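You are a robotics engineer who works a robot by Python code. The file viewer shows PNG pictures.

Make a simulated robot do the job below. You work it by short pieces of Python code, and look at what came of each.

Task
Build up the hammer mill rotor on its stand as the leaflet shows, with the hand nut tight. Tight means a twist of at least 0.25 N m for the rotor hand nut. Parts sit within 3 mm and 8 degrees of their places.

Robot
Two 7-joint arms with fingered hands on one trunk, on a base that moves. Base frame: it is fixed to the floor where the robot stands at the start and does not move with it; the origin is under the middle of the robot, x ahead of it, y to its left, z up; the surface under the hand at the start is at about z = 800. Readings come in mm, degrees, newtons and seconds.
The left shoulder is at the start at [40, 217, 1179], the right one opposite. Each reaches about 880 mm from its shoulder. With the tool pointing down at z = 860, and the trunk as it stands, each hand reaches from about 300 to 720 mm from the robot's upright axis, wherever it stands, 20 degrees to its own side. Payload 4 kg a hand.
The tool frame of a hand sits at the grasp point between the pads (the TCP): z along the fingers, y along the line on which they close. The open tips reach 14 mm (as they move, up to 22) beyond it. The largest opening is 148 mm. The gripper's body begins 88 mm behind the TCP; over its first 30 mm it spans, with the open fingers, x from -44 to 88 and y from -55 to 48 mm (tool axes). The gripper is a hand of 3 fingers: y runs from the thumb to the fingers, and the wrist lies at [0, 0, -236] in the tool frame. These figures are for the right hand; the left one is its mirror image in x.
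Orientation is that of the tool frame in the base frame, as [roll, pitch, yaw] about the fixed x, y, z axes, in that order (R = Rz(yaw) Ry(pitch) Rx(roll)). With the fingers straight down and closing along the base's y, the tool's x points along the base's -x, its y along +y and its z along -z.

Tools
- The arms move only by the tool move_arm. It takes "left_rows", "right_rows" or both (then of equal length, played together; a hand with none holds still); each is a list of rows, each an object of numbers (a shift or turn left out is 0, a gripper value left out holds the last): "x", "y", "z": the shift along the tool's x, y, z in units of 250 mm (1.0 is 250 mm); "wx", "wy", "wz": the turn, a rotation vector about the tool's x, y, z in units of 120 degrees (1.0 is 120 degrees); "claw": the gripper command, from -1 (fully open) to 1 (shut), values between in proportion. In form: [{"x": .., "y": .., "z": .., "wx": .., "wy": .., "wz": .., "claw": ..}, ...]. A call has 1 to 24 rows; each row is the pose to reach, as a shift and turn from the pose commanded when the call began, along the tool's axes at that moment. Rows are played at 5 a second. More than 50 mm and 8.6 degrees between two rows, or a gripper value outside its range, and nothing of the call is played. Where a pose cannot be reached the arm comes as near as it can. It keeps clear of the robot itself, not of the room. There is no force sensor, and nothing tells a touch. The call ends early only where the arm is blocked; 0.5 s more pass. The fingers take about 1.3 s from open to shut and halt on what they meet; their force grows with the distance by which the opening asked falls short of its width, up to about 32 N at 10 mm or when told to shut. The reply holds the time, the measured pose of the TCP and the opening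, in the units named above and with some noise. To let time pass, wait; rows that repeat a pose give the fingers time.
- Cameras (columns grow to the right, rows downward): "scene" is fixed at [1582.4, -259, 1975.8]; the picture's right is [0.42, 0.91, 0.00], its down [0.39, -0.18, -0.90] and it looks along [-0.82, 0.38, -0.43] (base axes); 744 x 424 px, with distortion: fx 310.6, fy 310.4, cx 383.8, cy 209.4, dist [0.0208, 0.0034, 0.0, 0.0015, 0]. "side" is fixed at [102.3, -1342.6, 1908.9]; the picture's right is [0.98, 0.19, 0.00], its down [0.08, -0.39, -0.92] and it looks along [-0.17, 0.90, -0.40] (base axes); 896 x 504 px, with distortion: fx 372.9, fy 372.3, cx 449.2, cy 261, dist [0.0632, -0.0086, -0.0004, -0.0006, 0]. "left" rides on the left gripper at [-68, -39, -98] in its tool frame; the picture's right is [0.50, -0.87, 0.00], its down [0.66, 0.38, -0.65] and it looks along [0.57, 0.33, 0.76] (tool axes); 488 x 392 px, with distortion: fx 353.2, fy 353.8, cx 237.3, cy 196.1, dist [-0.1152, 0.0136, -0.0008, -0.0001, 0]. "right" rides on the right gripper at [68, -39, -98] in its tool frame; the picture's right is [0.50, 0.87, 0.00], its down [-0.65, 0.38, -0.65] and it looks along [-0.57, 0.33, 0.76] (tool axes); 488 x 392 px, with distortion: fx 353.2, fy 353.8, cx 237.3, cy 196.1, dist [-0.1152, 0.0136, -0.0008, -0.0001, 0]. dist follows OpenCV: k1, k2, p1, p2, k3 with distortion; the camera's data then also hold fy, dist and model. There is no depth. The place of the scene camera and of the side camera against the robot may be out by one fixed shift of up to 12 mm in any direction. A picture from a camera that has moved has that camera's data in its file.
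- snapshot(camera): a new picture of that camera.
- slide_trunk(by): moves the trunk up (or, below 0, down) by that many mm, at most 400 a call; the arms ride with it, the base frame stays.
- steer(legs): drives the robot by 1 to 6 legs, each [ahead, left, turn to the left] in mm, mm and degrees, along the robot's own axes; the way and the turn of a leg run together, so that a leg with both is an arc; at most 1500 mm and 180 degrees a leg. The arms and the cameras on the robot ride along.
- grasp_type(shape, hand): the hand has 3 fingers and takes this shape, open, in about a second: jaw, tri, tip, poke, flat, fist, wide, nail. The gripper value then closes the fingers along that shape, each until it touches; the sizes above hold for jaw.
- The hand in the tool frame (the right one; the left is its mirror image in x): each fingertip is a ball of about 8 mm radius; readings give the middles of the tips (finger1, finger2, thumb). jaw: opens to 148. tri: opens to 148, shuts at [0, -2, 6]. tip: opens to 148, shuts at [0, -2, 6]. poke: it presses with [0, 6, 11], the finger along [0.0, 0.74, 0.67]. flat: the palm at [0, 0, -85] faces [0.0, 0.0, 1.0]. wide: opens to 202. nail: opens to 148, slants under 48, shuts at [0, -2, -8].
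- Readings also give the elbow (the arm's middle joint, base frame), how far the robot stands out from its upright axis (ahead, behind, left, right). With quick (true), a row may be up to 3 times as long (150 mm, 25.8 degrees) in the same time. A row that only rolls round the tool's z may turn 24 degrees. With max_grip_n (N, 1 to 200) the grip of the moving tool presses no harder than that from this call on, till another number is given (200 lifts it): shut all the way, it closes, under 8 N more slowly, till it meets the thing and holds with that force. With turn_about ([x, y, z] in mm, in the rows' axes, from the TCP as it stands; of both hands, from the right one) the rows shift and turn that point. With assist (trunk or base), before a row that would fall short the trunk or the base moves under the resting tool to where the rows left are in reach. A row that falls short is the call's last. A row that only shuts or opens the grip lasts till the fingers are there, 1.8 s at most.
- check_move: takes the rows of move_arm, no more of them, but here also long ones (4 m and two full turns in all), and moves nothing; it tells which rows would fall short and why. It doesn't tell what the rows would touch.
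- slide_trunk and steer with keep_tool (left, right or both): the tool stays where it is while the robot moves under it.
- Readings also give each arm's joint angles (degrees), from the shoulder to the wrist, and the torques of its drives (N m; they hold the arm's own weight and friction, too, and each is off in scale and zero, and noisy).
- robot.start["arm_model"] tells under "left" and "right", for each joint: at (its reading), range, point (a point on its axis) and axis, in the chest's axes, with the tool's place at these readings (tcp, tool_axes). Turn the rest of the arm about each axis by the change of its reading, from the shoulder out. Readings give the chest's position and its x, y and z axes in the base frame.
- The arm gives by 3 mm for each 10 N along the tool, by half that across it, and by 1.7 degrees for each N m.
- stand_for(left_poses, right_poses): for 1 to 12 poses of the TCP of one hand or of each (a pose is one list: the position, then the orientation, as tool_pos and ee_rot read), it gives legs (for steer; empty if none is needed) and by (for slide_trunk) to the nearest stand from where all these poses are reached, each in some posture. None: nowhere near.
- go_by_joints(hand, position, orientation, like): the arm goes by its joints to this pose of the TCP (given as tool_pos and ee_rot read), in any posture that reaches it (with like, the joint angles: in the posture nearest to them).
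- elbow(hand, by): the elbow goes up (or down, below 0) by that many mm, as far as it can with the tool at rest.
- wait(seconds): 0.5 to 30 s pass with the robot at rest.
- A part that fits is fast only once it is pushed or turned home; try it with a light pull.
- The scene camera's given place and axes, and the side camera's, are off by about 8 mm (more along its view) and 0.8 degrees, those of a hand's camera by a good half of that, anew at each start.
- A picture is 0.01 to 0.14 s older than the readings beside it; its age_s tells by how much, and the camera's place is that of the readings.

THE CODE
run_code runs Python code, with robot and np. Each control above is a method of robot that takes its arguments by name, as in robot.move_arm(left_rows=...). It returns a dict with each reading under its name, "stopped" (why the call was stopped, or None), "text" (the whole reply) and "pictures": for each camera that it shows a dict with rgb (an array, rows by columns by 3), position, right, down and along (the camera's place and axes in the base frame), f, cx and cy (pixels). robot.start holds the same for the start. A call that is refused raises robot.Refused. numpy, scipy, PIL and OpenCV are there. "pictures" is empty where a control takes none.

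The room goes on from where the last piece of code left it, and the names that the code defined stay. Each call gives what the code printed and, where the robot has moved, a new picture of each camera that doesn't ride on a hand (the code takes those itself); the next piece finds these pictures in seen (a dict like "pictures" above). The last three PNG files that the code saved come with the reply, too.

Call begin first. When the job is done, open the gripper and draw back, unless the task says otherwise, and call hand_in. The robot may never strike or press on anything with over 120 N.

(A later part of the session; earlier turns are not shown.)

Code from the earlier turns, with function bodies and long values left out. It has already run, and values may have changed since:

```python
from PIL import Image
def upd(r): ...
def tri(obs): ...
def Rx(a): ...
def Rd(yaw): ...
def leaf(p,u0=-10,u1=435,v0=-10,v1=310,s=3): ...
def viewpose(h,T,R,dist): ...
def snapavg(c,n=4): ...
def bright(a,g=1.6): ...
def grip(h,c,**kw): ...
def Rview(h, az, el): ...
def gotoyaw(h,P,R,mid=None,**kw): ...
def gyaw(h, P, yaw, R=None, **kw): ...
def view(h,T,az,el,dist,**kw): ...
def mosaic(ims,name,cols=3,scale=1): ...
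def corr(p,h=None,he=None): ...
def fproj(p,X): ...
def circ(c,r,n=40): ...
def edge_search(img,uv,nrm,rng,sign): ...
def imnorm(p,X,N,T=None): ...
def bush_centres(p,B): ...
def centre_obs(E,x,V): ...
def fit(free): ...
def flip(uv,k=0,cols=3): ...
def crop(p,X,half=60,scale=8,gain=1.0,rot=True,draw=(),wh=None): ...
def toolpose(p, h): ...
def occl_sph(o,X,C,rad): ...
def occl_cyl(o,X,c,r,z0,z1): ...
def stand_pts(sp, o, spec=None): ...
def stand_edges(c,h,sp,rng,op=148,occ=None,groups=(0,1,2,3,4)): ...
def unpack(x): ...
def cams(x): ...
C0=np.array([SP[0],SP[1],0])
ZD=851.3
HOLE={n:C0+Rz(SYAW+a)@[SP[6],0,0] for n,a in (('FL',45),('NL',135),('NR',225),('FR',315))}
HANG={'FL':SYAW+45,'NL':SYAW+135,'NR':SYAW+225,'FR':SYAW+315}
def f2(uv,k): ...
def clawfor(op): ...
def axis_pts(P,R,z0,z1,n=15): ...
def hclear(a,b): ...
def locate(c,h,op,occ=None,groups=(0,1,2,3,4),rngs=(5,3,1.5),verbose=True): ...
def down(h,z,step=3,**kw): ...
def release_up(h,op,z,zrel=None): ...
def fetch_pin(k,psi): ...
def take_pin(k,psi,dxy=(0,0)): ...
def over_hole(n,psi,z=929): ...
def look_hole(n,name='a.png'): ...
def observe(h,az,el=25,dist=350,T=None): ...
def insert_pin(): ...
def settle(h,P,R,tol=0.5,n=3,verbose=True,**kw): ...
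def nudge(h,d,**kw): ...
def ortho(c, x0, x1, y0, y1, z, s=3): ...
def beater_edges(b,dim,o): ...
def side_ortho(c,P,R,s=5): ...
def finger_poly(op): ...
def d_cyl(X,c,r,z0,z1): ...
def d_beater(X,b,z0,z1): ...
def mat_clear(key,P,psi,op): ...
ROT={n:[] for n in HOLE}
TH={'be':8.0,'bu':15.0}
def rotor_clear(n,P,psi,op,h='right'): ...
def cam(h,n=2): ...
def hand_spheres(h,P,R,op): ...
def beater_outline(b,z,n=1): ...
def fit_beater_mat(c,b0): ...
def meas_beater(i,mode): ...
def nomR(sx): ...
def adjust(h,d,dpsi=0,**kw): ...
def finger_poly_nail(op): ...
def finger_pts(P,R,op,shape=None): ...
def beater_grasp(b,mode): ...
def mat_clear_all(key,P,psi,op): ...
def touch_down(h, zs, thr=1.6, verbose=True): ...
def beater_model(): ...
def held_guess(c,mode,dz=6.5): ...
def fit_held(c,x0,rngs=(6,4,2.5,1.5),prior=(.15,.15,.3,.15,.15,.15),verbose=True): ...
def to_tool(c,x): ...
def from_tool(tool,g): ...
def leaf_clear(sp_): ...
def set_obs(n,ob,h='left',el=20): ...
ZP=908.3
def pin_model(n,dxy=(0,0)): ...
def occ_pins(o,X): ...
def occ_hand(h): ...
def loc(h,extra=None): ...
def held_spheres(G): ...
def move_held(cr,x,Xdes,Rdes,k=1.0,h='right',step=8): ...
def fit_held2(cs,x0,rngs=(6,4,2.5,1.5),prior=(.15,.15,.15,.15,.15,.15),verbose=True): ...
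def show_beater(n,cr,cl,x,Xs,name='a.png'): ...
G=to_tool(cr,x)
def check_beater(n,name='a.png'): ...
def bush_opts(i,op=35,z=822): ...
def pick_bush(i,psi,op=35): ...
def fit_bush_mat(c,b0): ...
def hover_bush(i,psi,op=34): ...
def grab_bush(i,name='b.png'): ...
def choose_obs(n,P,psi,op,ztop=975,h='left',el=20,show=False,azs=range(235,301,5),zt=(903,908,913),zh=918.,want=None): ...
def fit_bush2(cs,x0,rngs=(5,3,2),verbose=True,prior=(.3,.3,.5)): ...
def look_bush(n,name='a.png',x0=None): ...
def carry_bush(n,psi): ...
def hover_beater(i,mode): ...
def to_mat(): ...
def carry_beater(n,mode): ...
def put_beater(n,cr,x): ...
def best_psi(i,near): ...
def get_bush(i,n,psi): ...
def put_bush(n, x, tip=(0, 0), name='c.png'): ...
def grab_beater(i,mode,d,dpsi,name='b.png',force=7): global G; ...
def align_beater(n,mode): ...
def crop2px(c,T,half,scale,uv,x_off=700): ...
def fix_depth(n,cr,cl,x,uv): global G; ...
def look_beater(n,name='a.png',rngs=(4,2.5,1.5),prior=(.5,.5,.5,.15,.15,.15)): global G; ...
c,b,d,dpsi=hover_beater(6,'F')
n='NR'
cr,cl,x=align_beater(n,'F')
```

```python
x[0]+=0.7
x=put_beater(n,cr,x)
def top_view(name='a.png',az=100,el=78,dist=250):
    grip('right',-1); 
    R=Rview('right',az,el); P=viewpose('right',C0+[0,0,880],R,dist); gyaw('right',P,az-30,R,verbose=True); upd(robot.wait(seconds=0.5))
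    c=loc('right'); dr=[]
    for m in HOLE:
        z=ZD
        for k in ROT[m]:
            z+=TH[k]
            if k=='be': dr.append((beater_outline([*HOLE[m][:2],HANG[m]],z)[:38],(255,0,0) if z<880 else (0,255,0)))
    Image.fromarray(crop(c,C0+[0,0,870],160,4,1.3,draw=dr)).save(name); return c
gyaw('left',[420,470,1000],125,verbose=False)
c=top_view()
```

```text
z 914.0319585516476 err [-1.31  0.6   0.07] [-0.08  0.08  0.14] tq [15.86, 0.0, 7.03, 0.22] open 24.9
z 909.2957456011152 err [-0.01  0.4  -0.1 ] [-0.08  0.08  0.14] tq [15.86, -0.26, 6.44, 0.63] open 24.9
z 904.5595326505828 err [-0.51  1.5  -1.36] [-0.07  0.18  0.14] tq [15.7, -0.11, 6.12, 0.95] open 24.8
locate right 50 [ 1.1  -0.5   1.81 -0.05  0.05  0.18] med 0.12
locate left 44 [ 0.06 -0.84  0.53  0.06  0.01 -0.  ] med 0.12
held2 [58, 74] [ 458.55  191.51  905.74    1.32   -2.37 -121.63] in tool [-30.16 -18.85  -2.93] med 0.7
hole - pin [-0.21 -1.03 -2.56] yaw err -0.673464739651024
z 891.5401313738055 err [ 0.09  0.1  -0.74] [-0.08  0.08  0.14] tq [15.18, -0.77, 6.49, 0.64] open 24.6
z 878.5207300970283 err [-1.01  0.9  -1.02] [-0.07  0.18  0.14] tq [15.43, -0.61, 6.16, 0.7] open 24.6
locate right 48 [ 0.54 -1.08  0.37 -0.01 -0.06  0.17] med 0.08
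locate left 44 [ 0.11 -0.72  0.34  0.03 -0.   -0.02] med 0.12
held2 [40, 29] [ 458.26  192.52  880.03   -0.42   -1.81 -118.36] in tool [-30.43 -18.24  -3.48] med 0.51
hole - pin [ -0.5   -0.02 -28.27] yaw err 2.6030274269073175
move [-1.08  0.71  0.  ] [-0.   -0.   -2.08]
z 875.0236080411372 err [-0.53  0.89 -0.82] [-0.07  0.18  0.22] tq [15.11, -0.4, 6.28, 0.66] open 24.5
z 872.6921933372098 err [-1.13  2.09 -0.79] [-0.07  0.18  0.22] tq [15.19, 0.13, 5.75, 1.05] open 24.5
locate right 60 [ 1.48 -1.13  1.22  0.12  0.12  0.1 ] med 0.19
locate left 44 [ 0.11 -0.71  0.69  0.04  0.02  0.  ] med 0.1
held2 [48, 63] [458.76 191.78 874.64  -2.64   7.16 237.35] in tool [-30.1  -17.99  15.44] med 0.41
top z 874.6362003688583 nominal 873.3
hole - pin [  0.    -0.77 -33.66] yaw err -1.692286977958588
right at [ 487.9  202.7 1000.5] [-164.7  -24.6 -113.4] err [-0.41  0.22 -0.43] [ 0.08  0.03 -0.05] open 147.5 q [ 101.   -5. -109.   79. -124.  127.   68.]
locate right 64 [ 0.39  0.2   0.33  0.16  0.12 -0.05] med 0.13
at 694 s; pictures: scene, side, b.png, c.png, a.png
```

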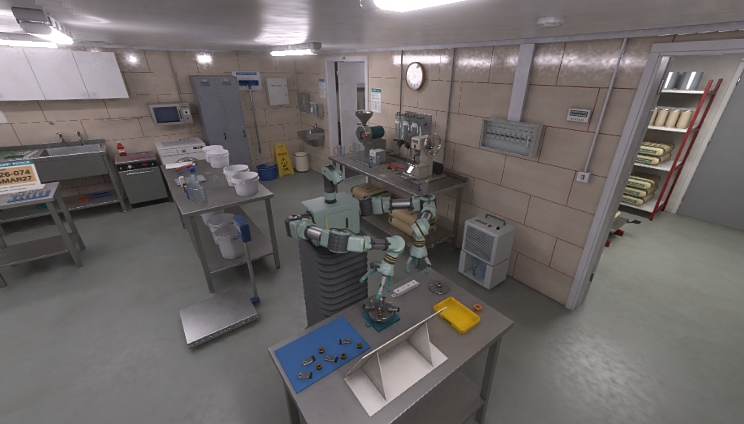

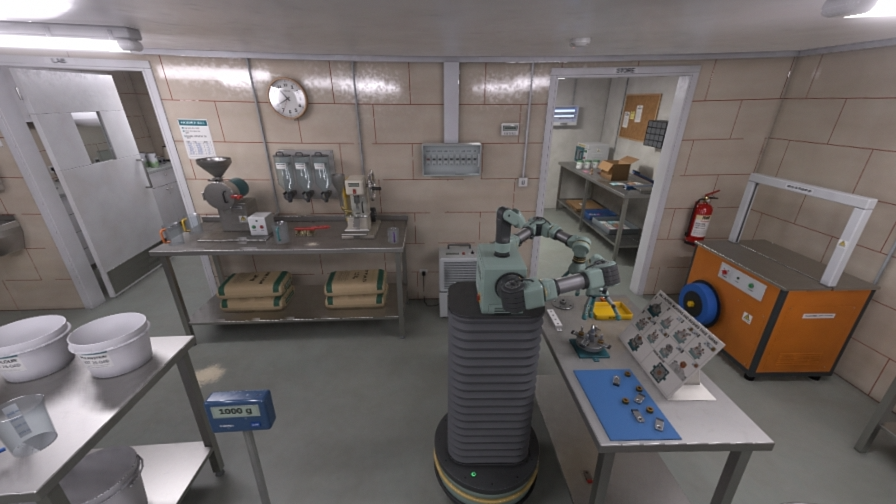

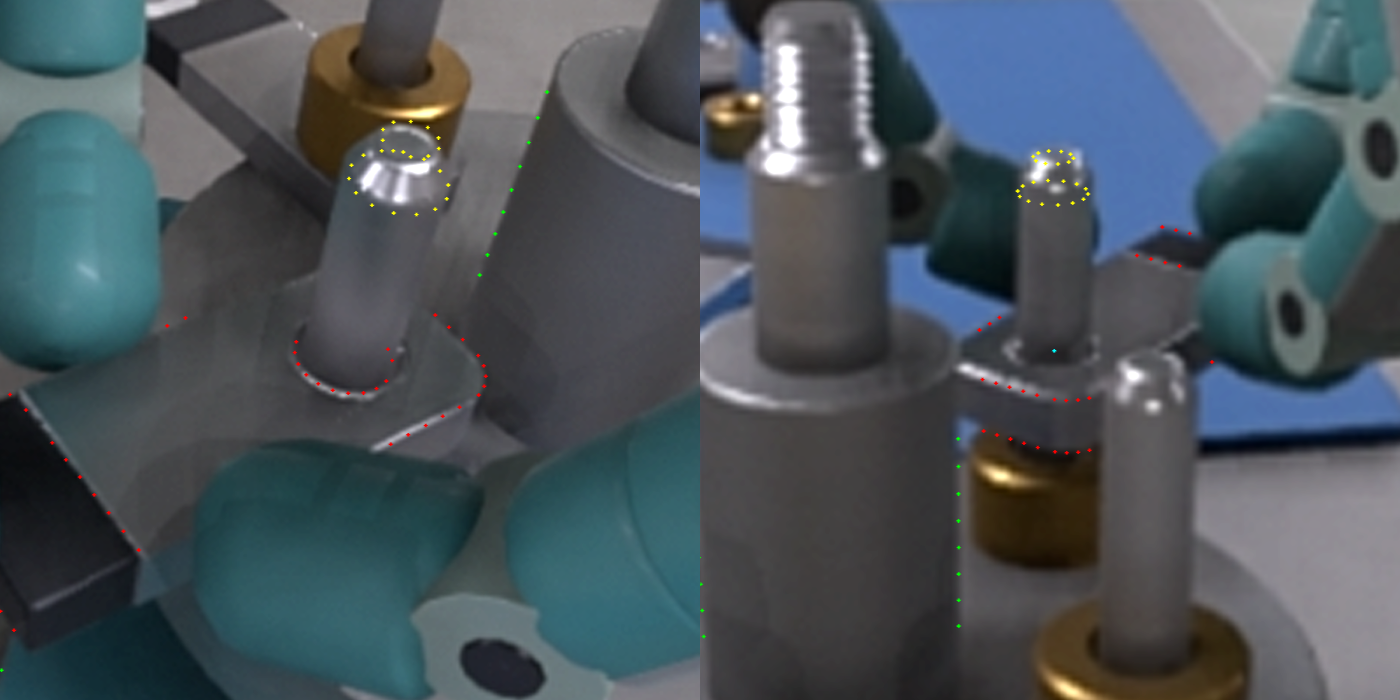

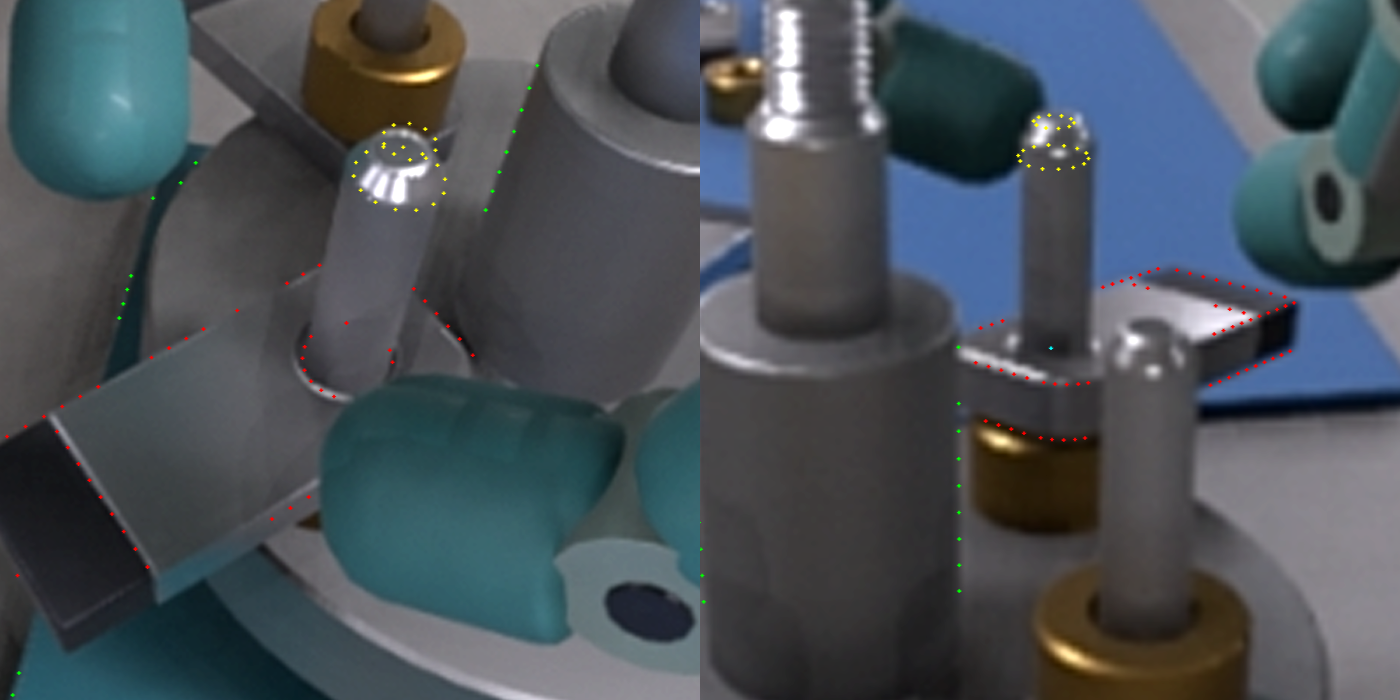

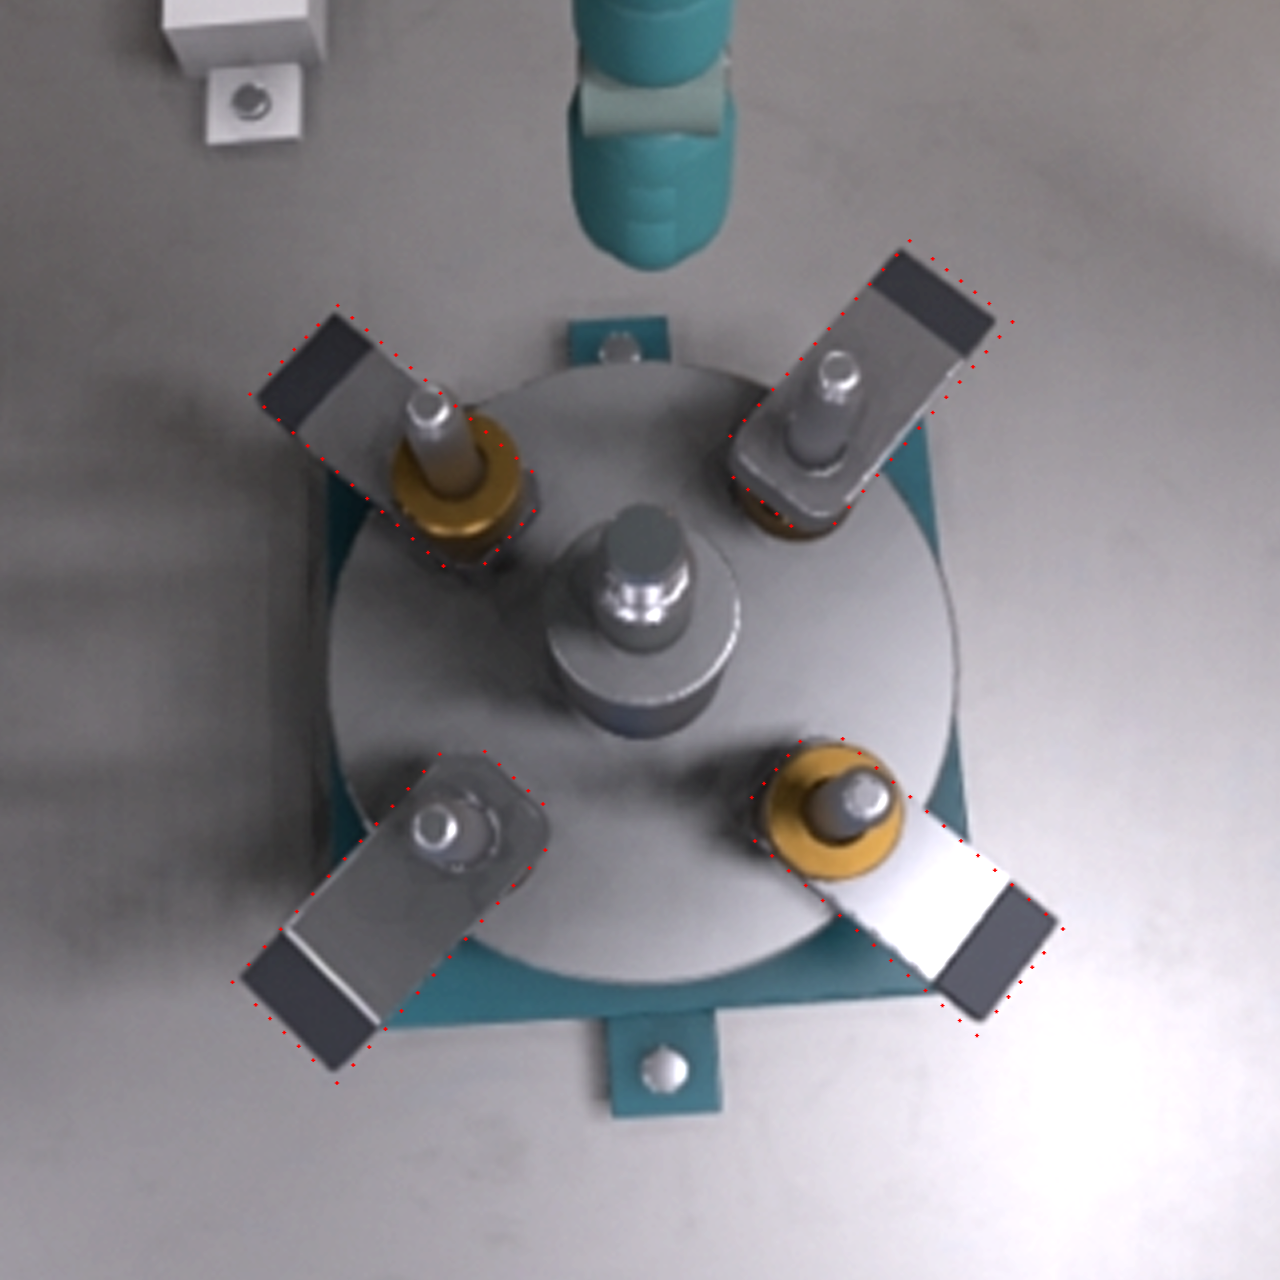

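```python
gyaw('right',[490,70,990],90,verbose=False)
n='FL'; cr,cl,x=get_bush(3,n,149)
```

```text
[(55, 10.3), (60, 11.9), (65, 12.7)]
right at [570.1 -96.5 855.8] [179.9   0.2  -5.1] err [ 1.75  2.32 -0.2 ] [-0.08  0.21 -0.1 ] open 33.1 q [  88.   51. -112.   98. -117.   80.  -48.]
bush fit 45 [-0.15  0.49] med 0.12
shift [-1.71 -0.14  0.  ]
z 835 err [-0.74  1.65  0.2 ] [-0.08  0.21 -0.1 ] tq [14.31, 0.2, 6.0, -0.3] open 33.1
z 826 err [ 1.26  0.75 -0.5 ] [-0.08  0.21 -0.1 ] tq [13.98, 0.6, 5.5, -0.12] open 33.1
z 821.5 err [-0.14  1.95  0.1 ] [-0.09  0.11 -0.1 ] tq [13.31, 1.18, 5.56, 0.99] open 33.1
18.4 [[15.5, 8.7, 6.0], [-15.1, 9.5, 6.0], [0.6, -15.0, 6.2]]
z 836 err [-0.34  1.25 -2.3 ] [-0.09  0.11 -0.1 ] tq [14.76, 0.88, 5.21, 0.36] open 18.5
[[15.5, 8.7, 6.0], [-15.1, 9.5, 6.0], [0.6, -15.0, 6.2]]
room [(12.4, 'pinFR'), (12.4, 'pinNL'), (14.4, 'shaft')]
[(220, 275, 280, 0, 40, 162), (221, 280, 280, 0, 41, 175), (222, 285, 280, 0, 41, 188), (224, 290, 280, 0, 40, 201)]
left at [493.6 418.  951.7] [164.3 -25.  -51.4] err [-0.59 -0.9  -1.73] [-0.06  0.06  0.08] open 89.7 q [ 83.  49. -90.  88. -92.  82.  33.]
right at [506.1 274.2 933.2] [-179.8    0.1  -30.9] err [-0.62  1.71  0.2 ] [ 0.22 -0.02  0.1 ] open 18.0 q [  90.    2. -101.   79. -117.   95.    1.]
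locate right 12 [ 0.02  0.79  0.24 -0.04 -0.04  0.06] med 0.19
locate left 65 [ 0.03 -0.27  0.08  0.02 -0.    0.01] med 0.14
bush2 [26, 21] [506.51 272.89 931.94] in tool [1.07 0.47 0.61] med 0.4
bush - pin [-0.2   0.39 23.64]
at 719 s; pictures: scene, side, b.png, a.png
```

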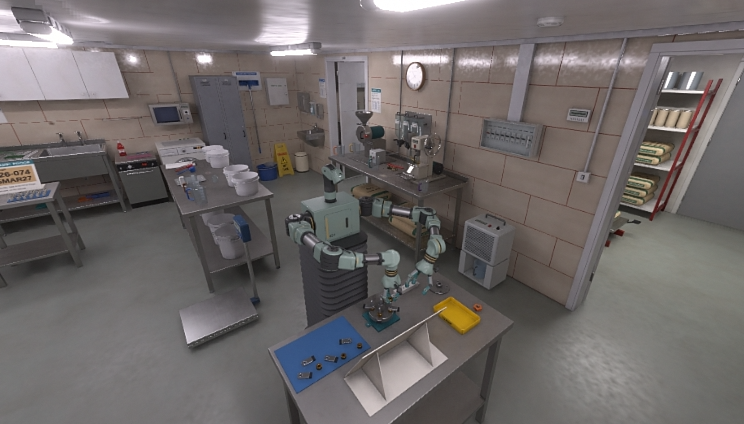

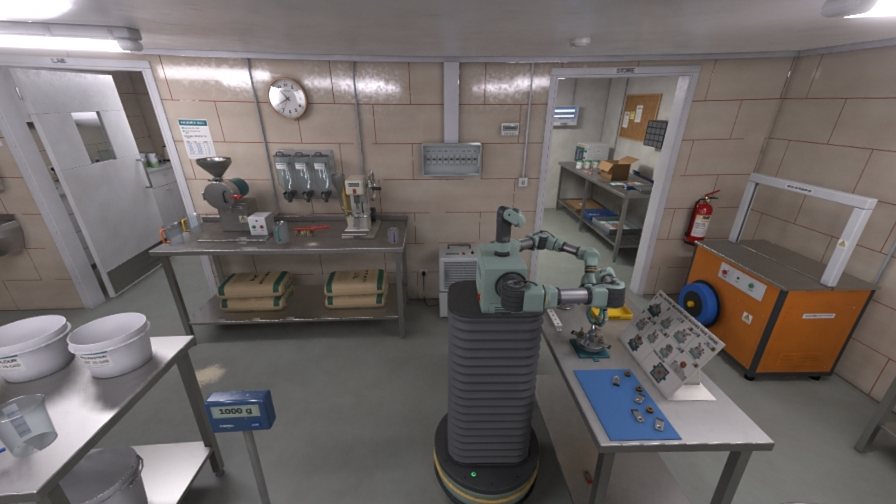

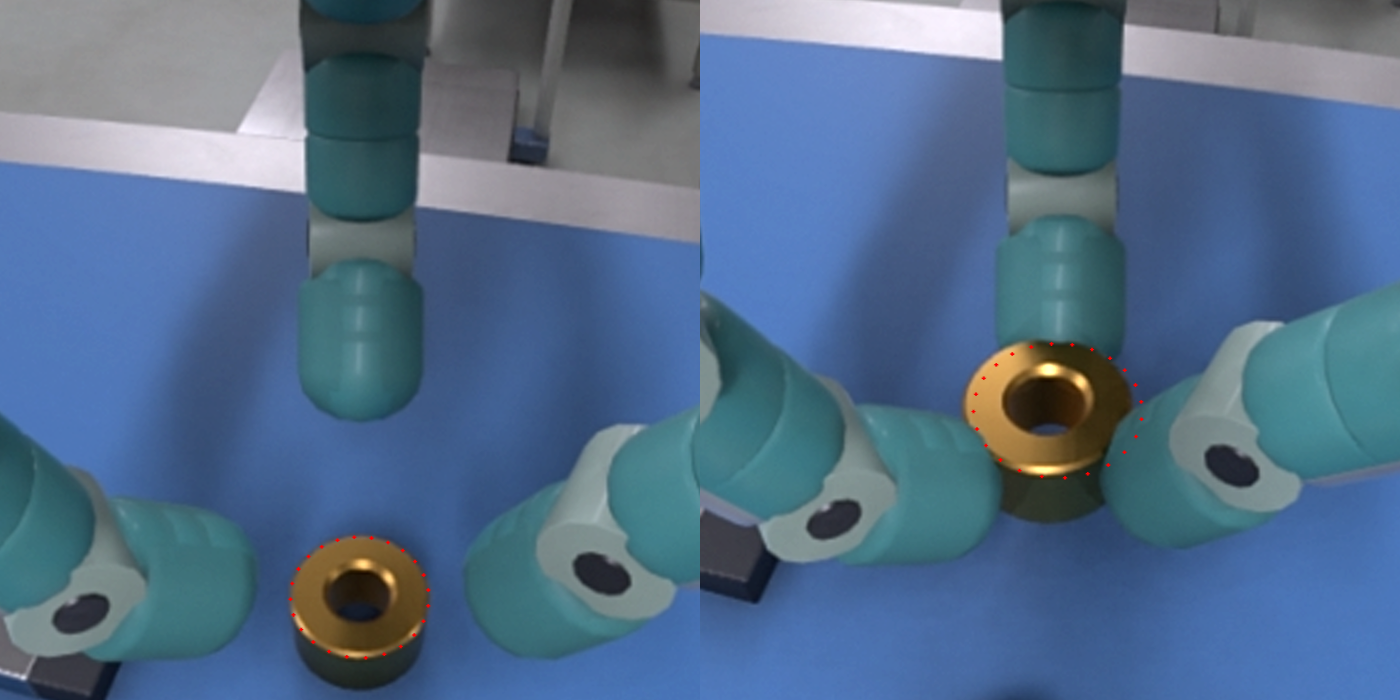

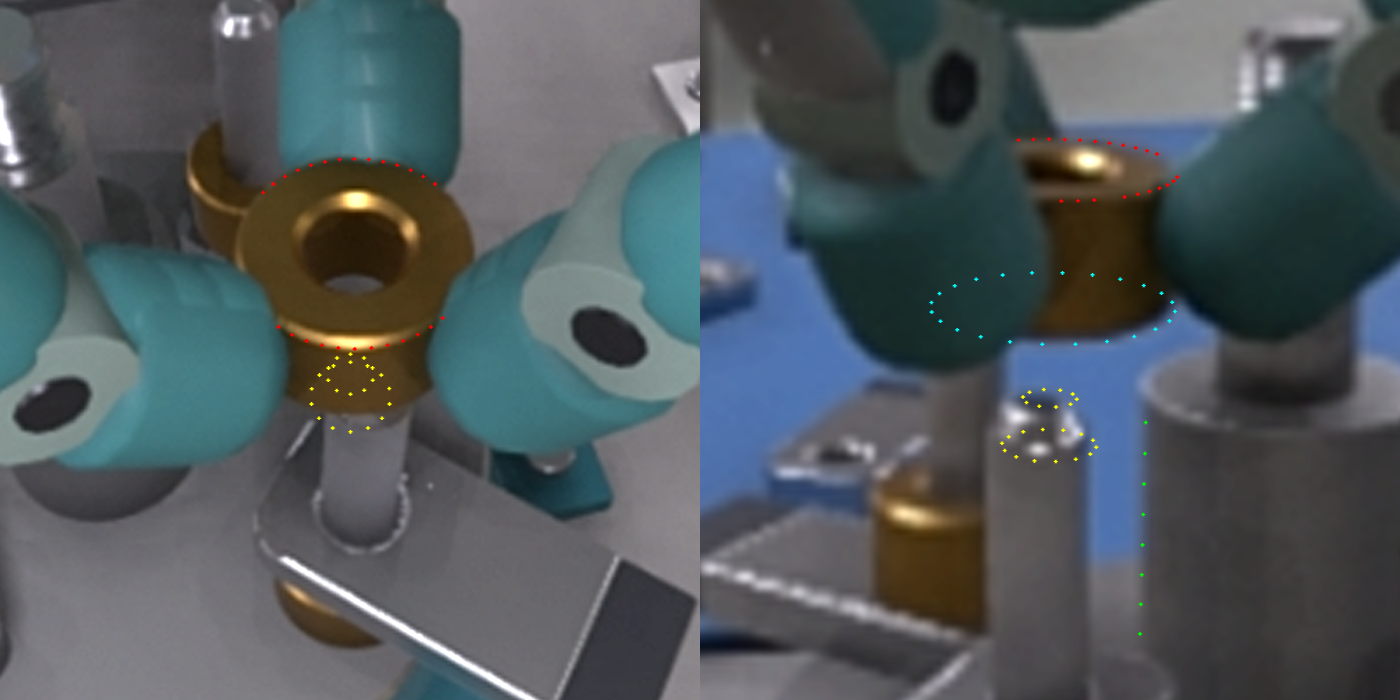

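```python
put_bush(n,x+[-0.6,0.1,0],tip=(0.8,1.7))
n='NR'; cr,cl,x=get_bush(2,n,89)
```

```text
922 [ 0.18  2.   -1.66] 17.48 | 917 [-0.22  1.3  -0.26] 17.53 | 912 [ 0.18  1.2  -0.26] 17.72 | 906 [-0.02  1.03 -0.46] 17.49 | 897 [-1.44  0.91  0.34] 17.84 | 890.3 [-0.48  1.14 -1.36] 17.2 | 887.9 [-1.85  1.99  1.04] 17.17 | locate left 61 [ 0.03 -0.23  0.06  0.04 -0.01  0.03] med 0.16
[(65, 8.9), (70, 8.8), (60, 8.2)]
right at [ 646.9 -125.4  855.9] [ 180.    -0.1 -114.8] err [ 0.2   1.61 -0.1 ] [-0.09  0.04  0.2 ] open 32.9 q [  81.   47.  -98.   76. -118.   88.   40.]
bush fit 48 [ 0.04 -1.83] med 0.11
shift [-0.21 -1.03  0.  ]
z 835 err [ 0.02  0.94 -0.6 ] [-0.09  0.04  0.1 ] tq [15.47, 1.45, 5.68, 0.01] open 32.9
z 826 err [-0.08  1.94 -1.7 ] [-0.09  0.04  0.2 ] tq [15.45, 1.65, 5.8, -0.18] open 32.9
z 821.5 err [ 0.42  2.74 -0.6 ] [0.  0.  0.2] tq [14.11, 2.11, 4.83, -0.08] open 32.8
15.7 [[16.0, 9.2, 7.8], [-16.0, 8.6, 6.7], [0.6, -16.6, 6.9]]
z 836 err [ 0.62  1.44 -2.4 ] [-0.09  0.04  0.1 ] tq [16.46, 1.76, 5.22, 0.25] open 19.8
[[15.1, 8.6, 5.2], [-15.4, 8.2, 5.5], [-0.7, -17.3, 6.2]]
room [(12.4, 'pinFR'), (12.4, 'pinNL'), (14.4, 'shaft')]
[(257, 260, 295, 0, 55, 154), (336, 275, 280, 2, 35, 191), (341, 265, 295, 2, 54, 167), (346, 270, 295, 2, 52, 180)]
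left at [485.7 349.3 956.5] [164.2 -25.  -66.4] err [-1.3  -1.79 -2.06] [-0.07  0.15  0.04] open 89.7 q [ 85.  41. -92.  90. -91.  86.  26.]
right at [458.1 193.8 932.5] [-179.9   -0.2  -91. ] err [-0.66  1.25 -0.5 ] [-0.2 -0.1  0. ] open 19.8 q [  87.   15.  -96.  104. -126.  101.   71.]
locate right 8 [ 0.04 -0.42 -0.62  0.17  0.09 -0.11] med 0.23
locate left 41 [-0.42  0.08  1.35 -0.07 -0.04 -0.04] med 0.14
bush2 [24, 24] [459.34 192.36 932.26] in tool [ 0.35 -0.6   0.39] med 0.41
bush - pin [ 0.59 -0.19 23.96]
at 751 s; pictures: scene, side, c.png, b.png, a.png
```

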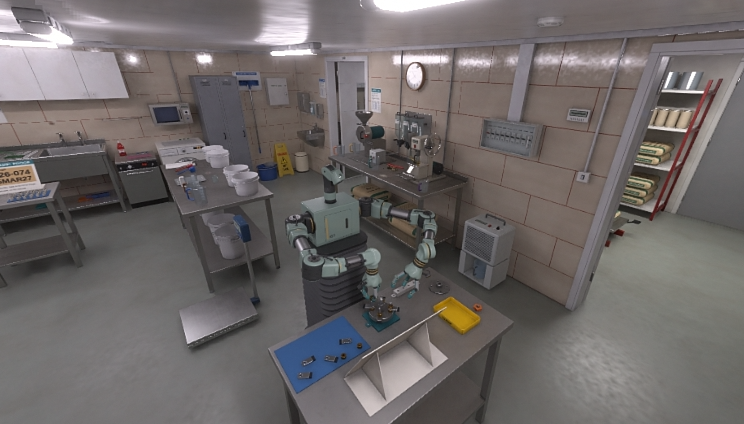

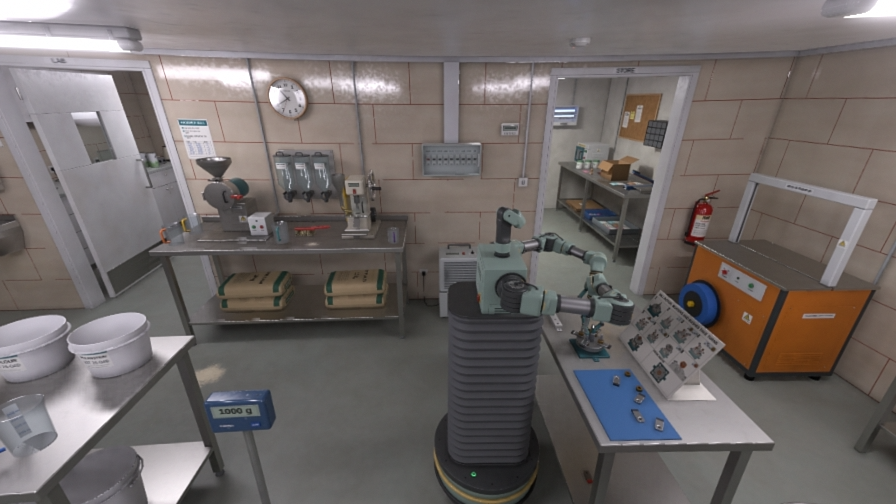

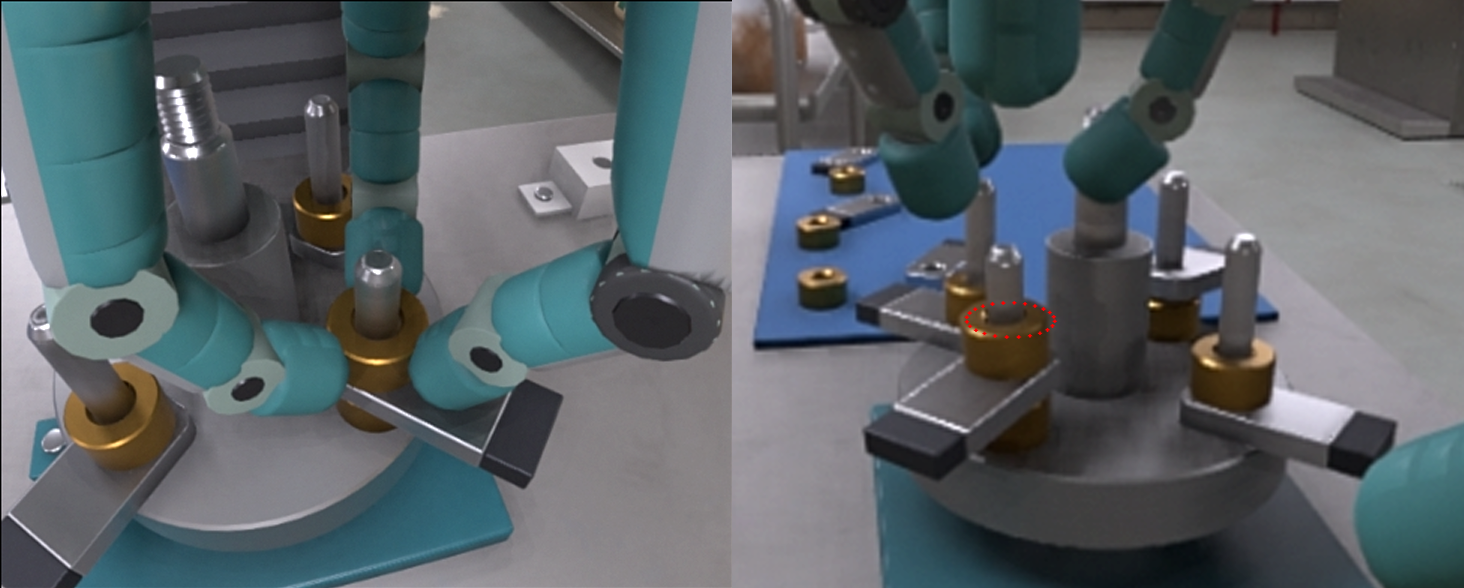

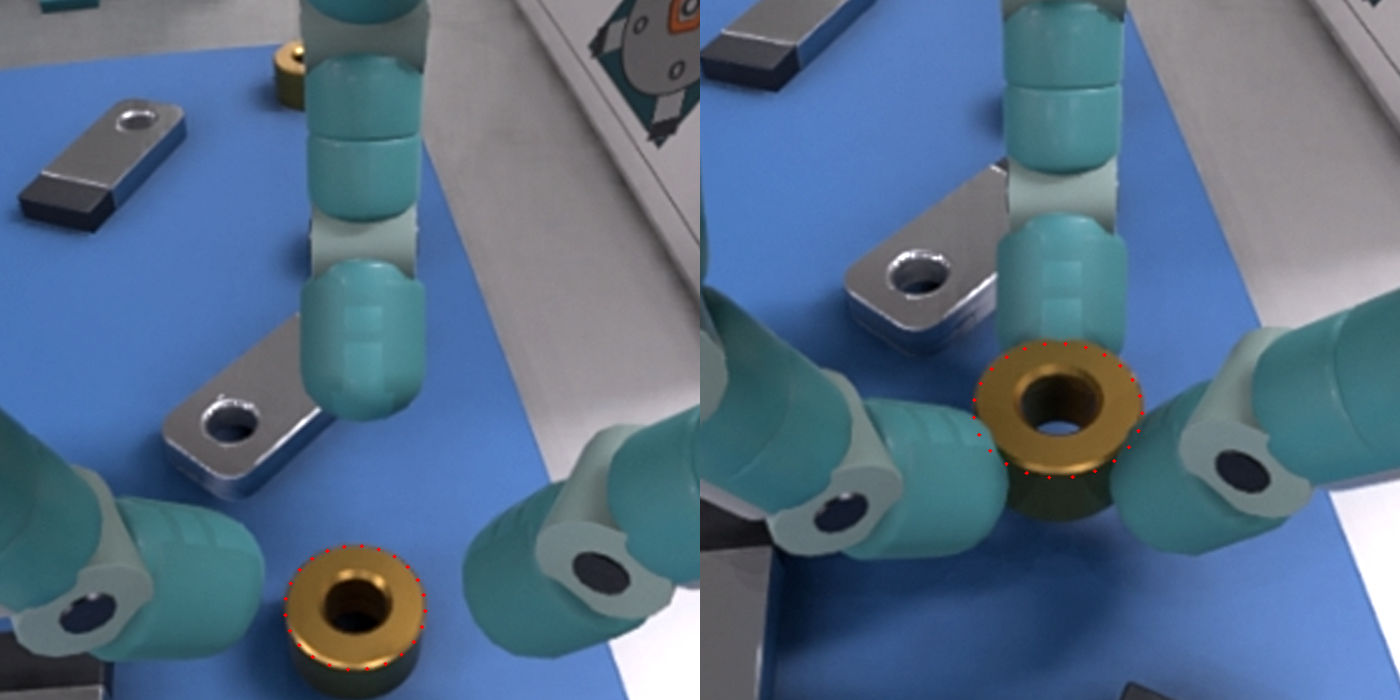

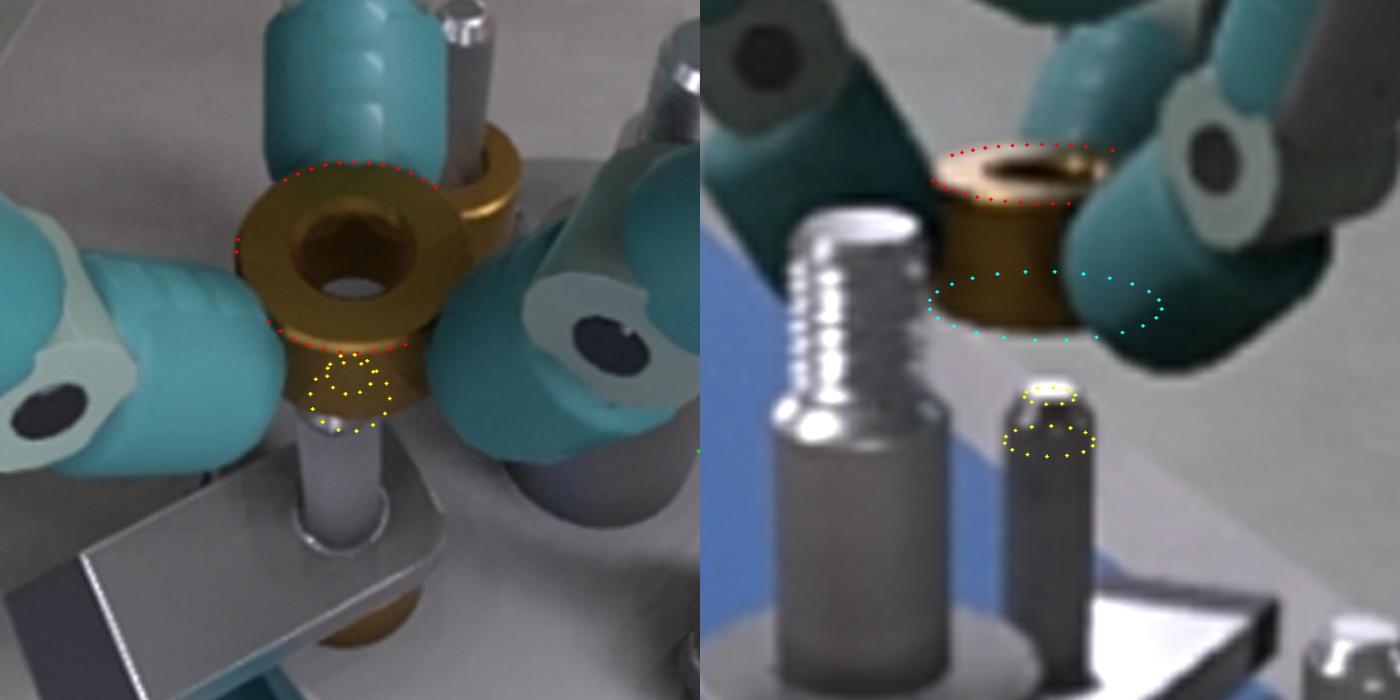

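```python
put_bush(n,x,tip=(-0.5,-1.5))
to_mat()
c,b,d,dpsi=hover_beater(0,'F')
grab_beater(0,'F',d,dpsi,force=5)
n='NL'; cr,cl,x=align_beater(n,'F')
```

```text
922 [ 1.13  0.76 -1.84] 15.94 | 917 [ 0.93  0.96 -0.84] 16.06 | 912 [-1.07  2.16 -0.74] 16.59 | 906 [-0.56  2.81 -0.04] 16.46 | 897 [ 0.29  1.45 -1.14] 16.08 | 890.3 [-1.25  0.63 -1.54] 16.12 | 887.9 [ 0.04  0.49 -0.64] 16.08 | locate left 40 [-0.57 -0.06  1.28 -0.09  0.   -0.03] med 0.16
room []
right at [556.4   4.7 838.5] [180.    0.1 -75.3] err [ 0.69 -0.7  -1.5 ] [ 0.1   0.03 -0.04] open 47.6 q [  81.   40. -103.   98. -125.   86.   33.]
beater fit 24 [ 1.43 -1.87 -0.55] med 0.21
shift [ 0.11 -0.64  0.  ] turn -0.6644368283038489
z 818 ez 0.3 [15.57, 0.62, 5.89, 0.91]
z 810 ez -0.8 [15.48, 0.07, 6.12, 0.48]
z 806.5 ez 0.8 [15.3, 0.61, 5.65, 0.3]
z 804.0 ez 2.2 [12.7, 0.5, 4.39, 0.66]
34.2 [[21.1, 11.9, -7.5], [-21.5, 12.8, -7.9], [-0.2, -23.0, -8.2]]
held 72 [564.57  35.75 813.38   1.08   1.3  253.93] in tool [-26.81 -14.8   -7.38] med 0.32
z 819 err [-0.03  0.14 -0.5 ] [0.07 0.12 0.03] tq [16.29, 0.92, 5.95, 0.98] open 25.6
25.7 [[16.1, 9.3, -9.3], [-16.9, 11.2, -7.0], [0.4, -22.1, -7.6]]
held 66 [ 564.22   38.35  822.34    1.24    2.79 -105.02] in tool [-30.24 -16.53  -3.83] med 0.32
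room [(26.7, 'buFL'), (26.7, 'buNR'), (30.6, 'beFL')]
[(330, 300, 310, 2, 46, 299), (344, 240, 295, 2, 39, 118), (349, 235, 295, 2, 39, 104), (355, 295, 295, 3, 35, 275)]
left at [354.1 407.8 963.9] [164.2 -25.  -26.2] err [-1.34 -0.51  0.21] [-0.16  0.07  0.24] open 89.7 q [  78.   72.  -87.  131. -110.   67.   87.]
right at [416.2 274.4 925.4] [180.    0.1 179.2] err [-0.58  2.31 -0.6 ] [-0.   -0.1   0.16] open 25.6 q [  77.    2.  -85.   97. -142.  118.  157.]
locate right 19 [ 0.74 -0.01  0.62 -0.11  0.    0.38] med 0.16
locate left 82 [-2.63 -0.2   0.55  0.16  0.15  0.15] med 0.2
held2 [59, 20] [445.42 255.33 928.94   4.86   1.87 147.92] in tool [-30.21 -17.64  -4.25] med 0.45
hole - pin [ 2.66 -1.16 20.64] yaw err -1.1176974880262946
move [-2.98  0.82 -5.69] [ 4.35 -0.8   1.2 ]
locate right 17 [ 0.12 -0.91 -0.27  0.01 -0.06  0.18] med 0.17
locate left 80 [-2.25 -0.24  0.43  0.14  0.07  0.18] med 0.27
held2 [62, 29] [442.97 256.65 923.28  -1.76  -2.96 151.86] in tool [-30.37 -17.4   -3.32] med 0.46
hole - pin [ 0.2   0.15 14.98] yaw err 2.821675398227569
at 790 s; pictures: scene, side, c.png, b.png, a.png
```

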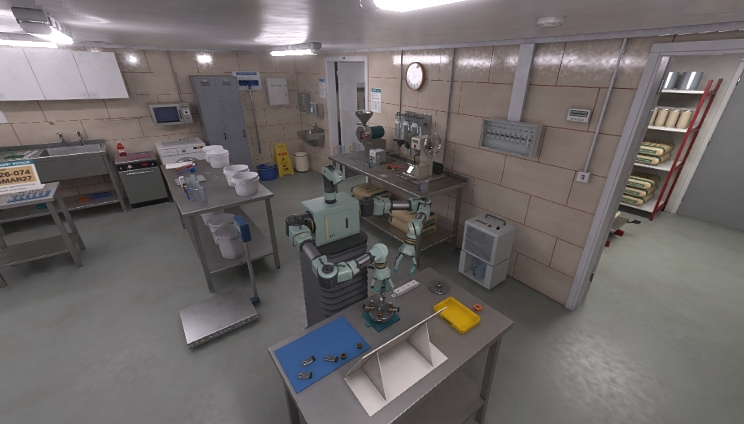

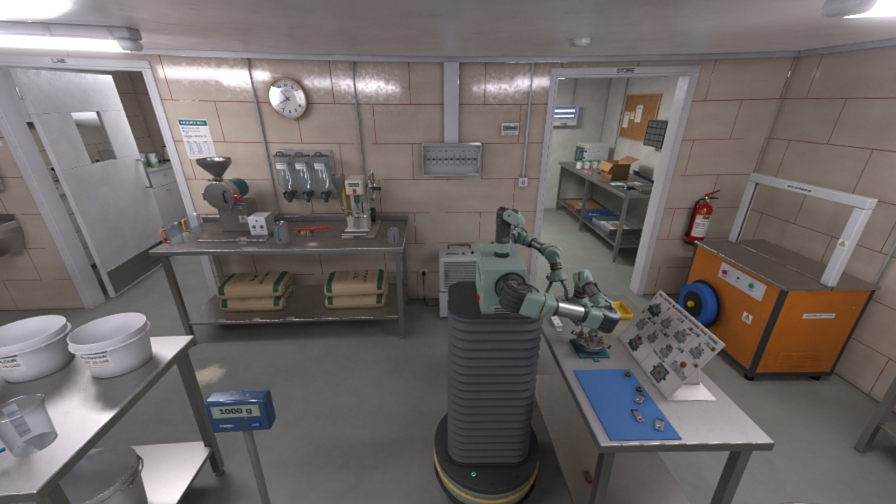

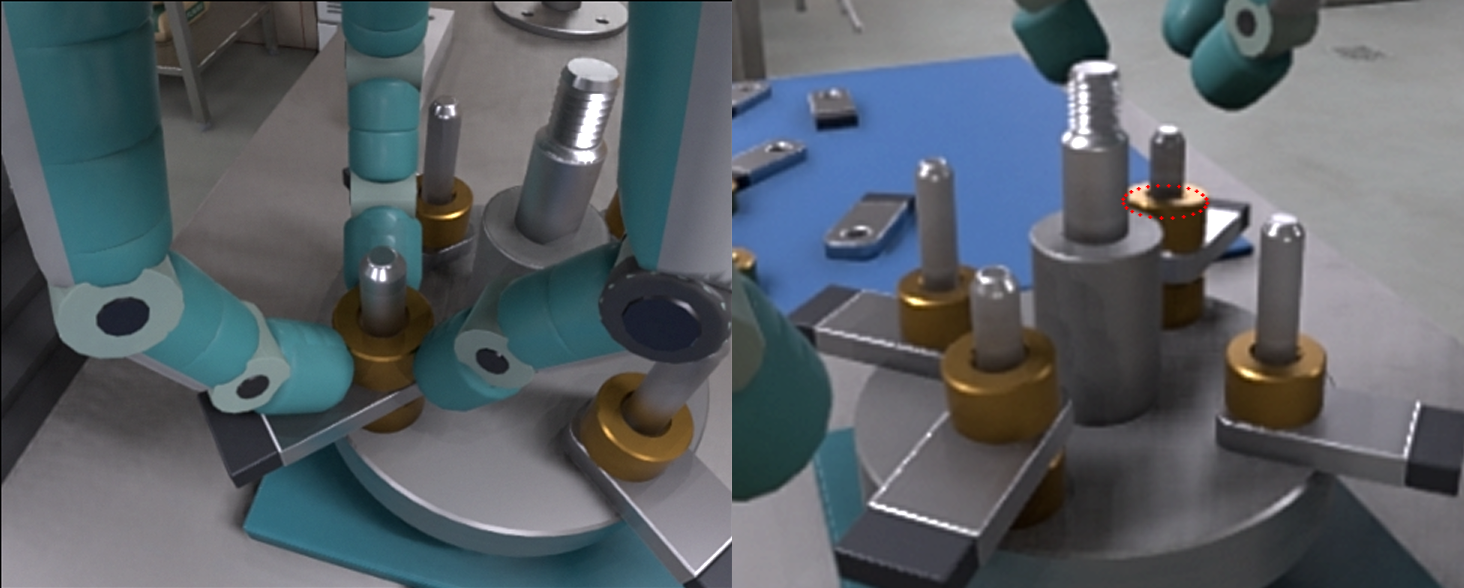

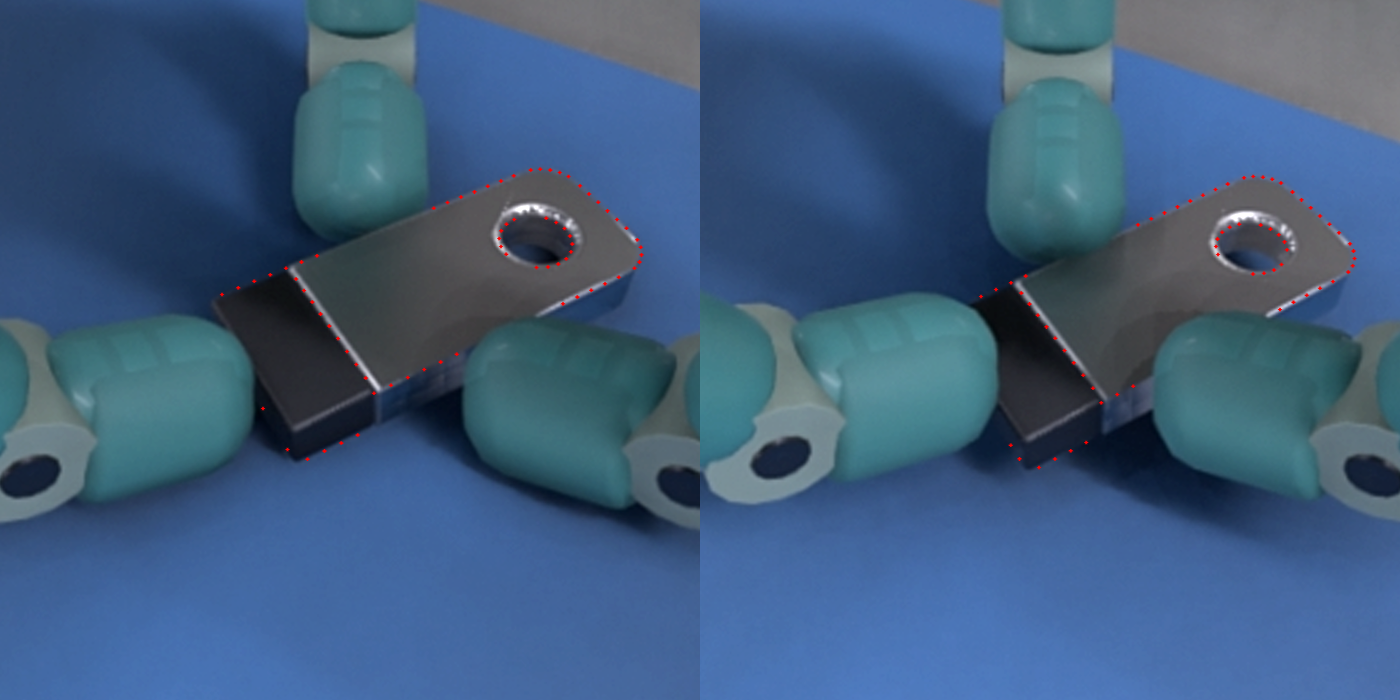

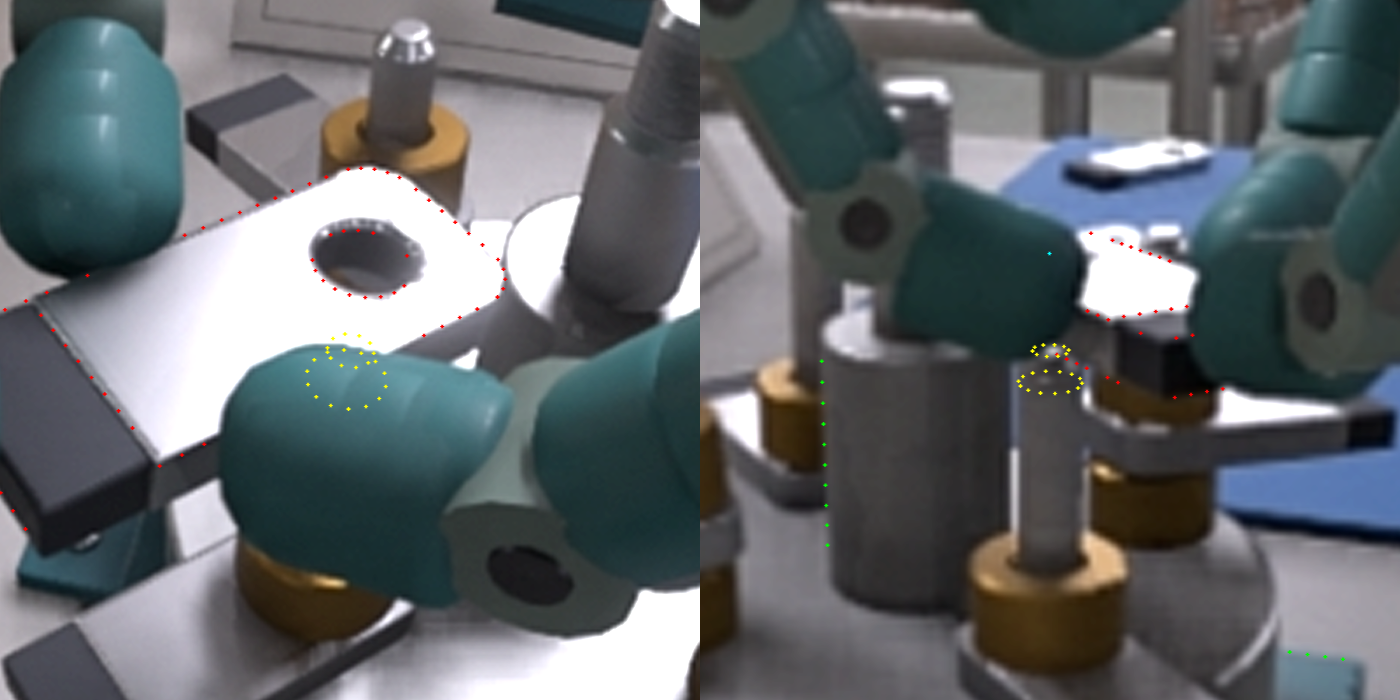

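```python
x=put_beater(n,cr,x)
```

```text
z 913.52384711811 err [-0.54  1.81 -1.02] [-0.06  0.37  0.19] tq [15.6, -1.16, 5.82, 0.93] open 26.3
z 908.4311927811978 err [-0.74  1.11 -1.23] [0.04 0.27 0.09] tq [15.11, -1.61, 6.63, 1.33] open 26.3
z 903.3385384442856 err [-0.44  2.21 -1.54] [0.04 0.17 0.09] tq [15.1, -1.78, 5.93, 1.24] open 25.7
locate right 24 [ 0.1  -0.91  0.35 -0.14 -0.05  0.11] med 0.17
locate left 77 [-1.99  0.21  0.24  0.19  0.07  0.04] med 0.24
held2 [63, 7] [442.85 256.87 903.46  -0.3   -2.01 150.7 ] in tool [-30.28 -17.55  -3.55] med 0.5
hole - pin [ 0.08  0.37 -4.84] yaw err 1.6600645493078616
z 895.6592188301961 err [ 0.46  0.11 -2.46] [0.04 0.17 0.09] tq [15.57, -1.5, 6.1, 0.84] open 25.7
z 887.9798992161067 err [ 0.06  1.71 -1.18] [0.04 0.27 0.09] tq [15.02, -2.24, 6.22, 1.77] open 25.6
locate right 31 [ 1.06 -1.88  0.39 -0.39  0.18  0.09] med 0.22
locate left 65 [-1.7  -0.52 -0.63  0.01  0.04 -0.06] med 0.25
held2 [55, 3] [443.15 256.15 888.15  -0.59  -2.53 151.85] in tool [-30.01 -17.44  -3.66] med 0.42
hole - pin [  0.39  -0.35 -20.15] yaw err 2.811891529285674
move [0.71 1.17 0.  ] [-0.   -0.   -2.25]
z 884.6508137368247 err [-0.55  0.05 -1.15] [-0.17 -0.22  0.44] tq [15.46, -2.31, 5.99, 1.12] open 25.6
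z 882.4314234173034 err [-1.75  0.65 -1.73] [-0.17 -0.22  0.44] tq [15.25, -2.89, 5.96, 1.78] open 25.6
locate right 33 [ 1.68 -1.45  1.16 -0.42  0.08  0.08] med 0.23
locate left 75 [-3.83 -0.07 -0.35  0.13  0.31  0.13] med 0.33
held2 [51, 95] [440.78 256.25 883.56  -0.15   8.   148.47] in tool [-27.77 -19.15  16.22] med 0.56
top z 883.5621768890977 nominal 881.3
hole - pin [ -1.98  -0.25 -24.74] yaw err -0.5721059494245537
at 804 s; pictures: scene, side, a.png, b.png, c.png
```

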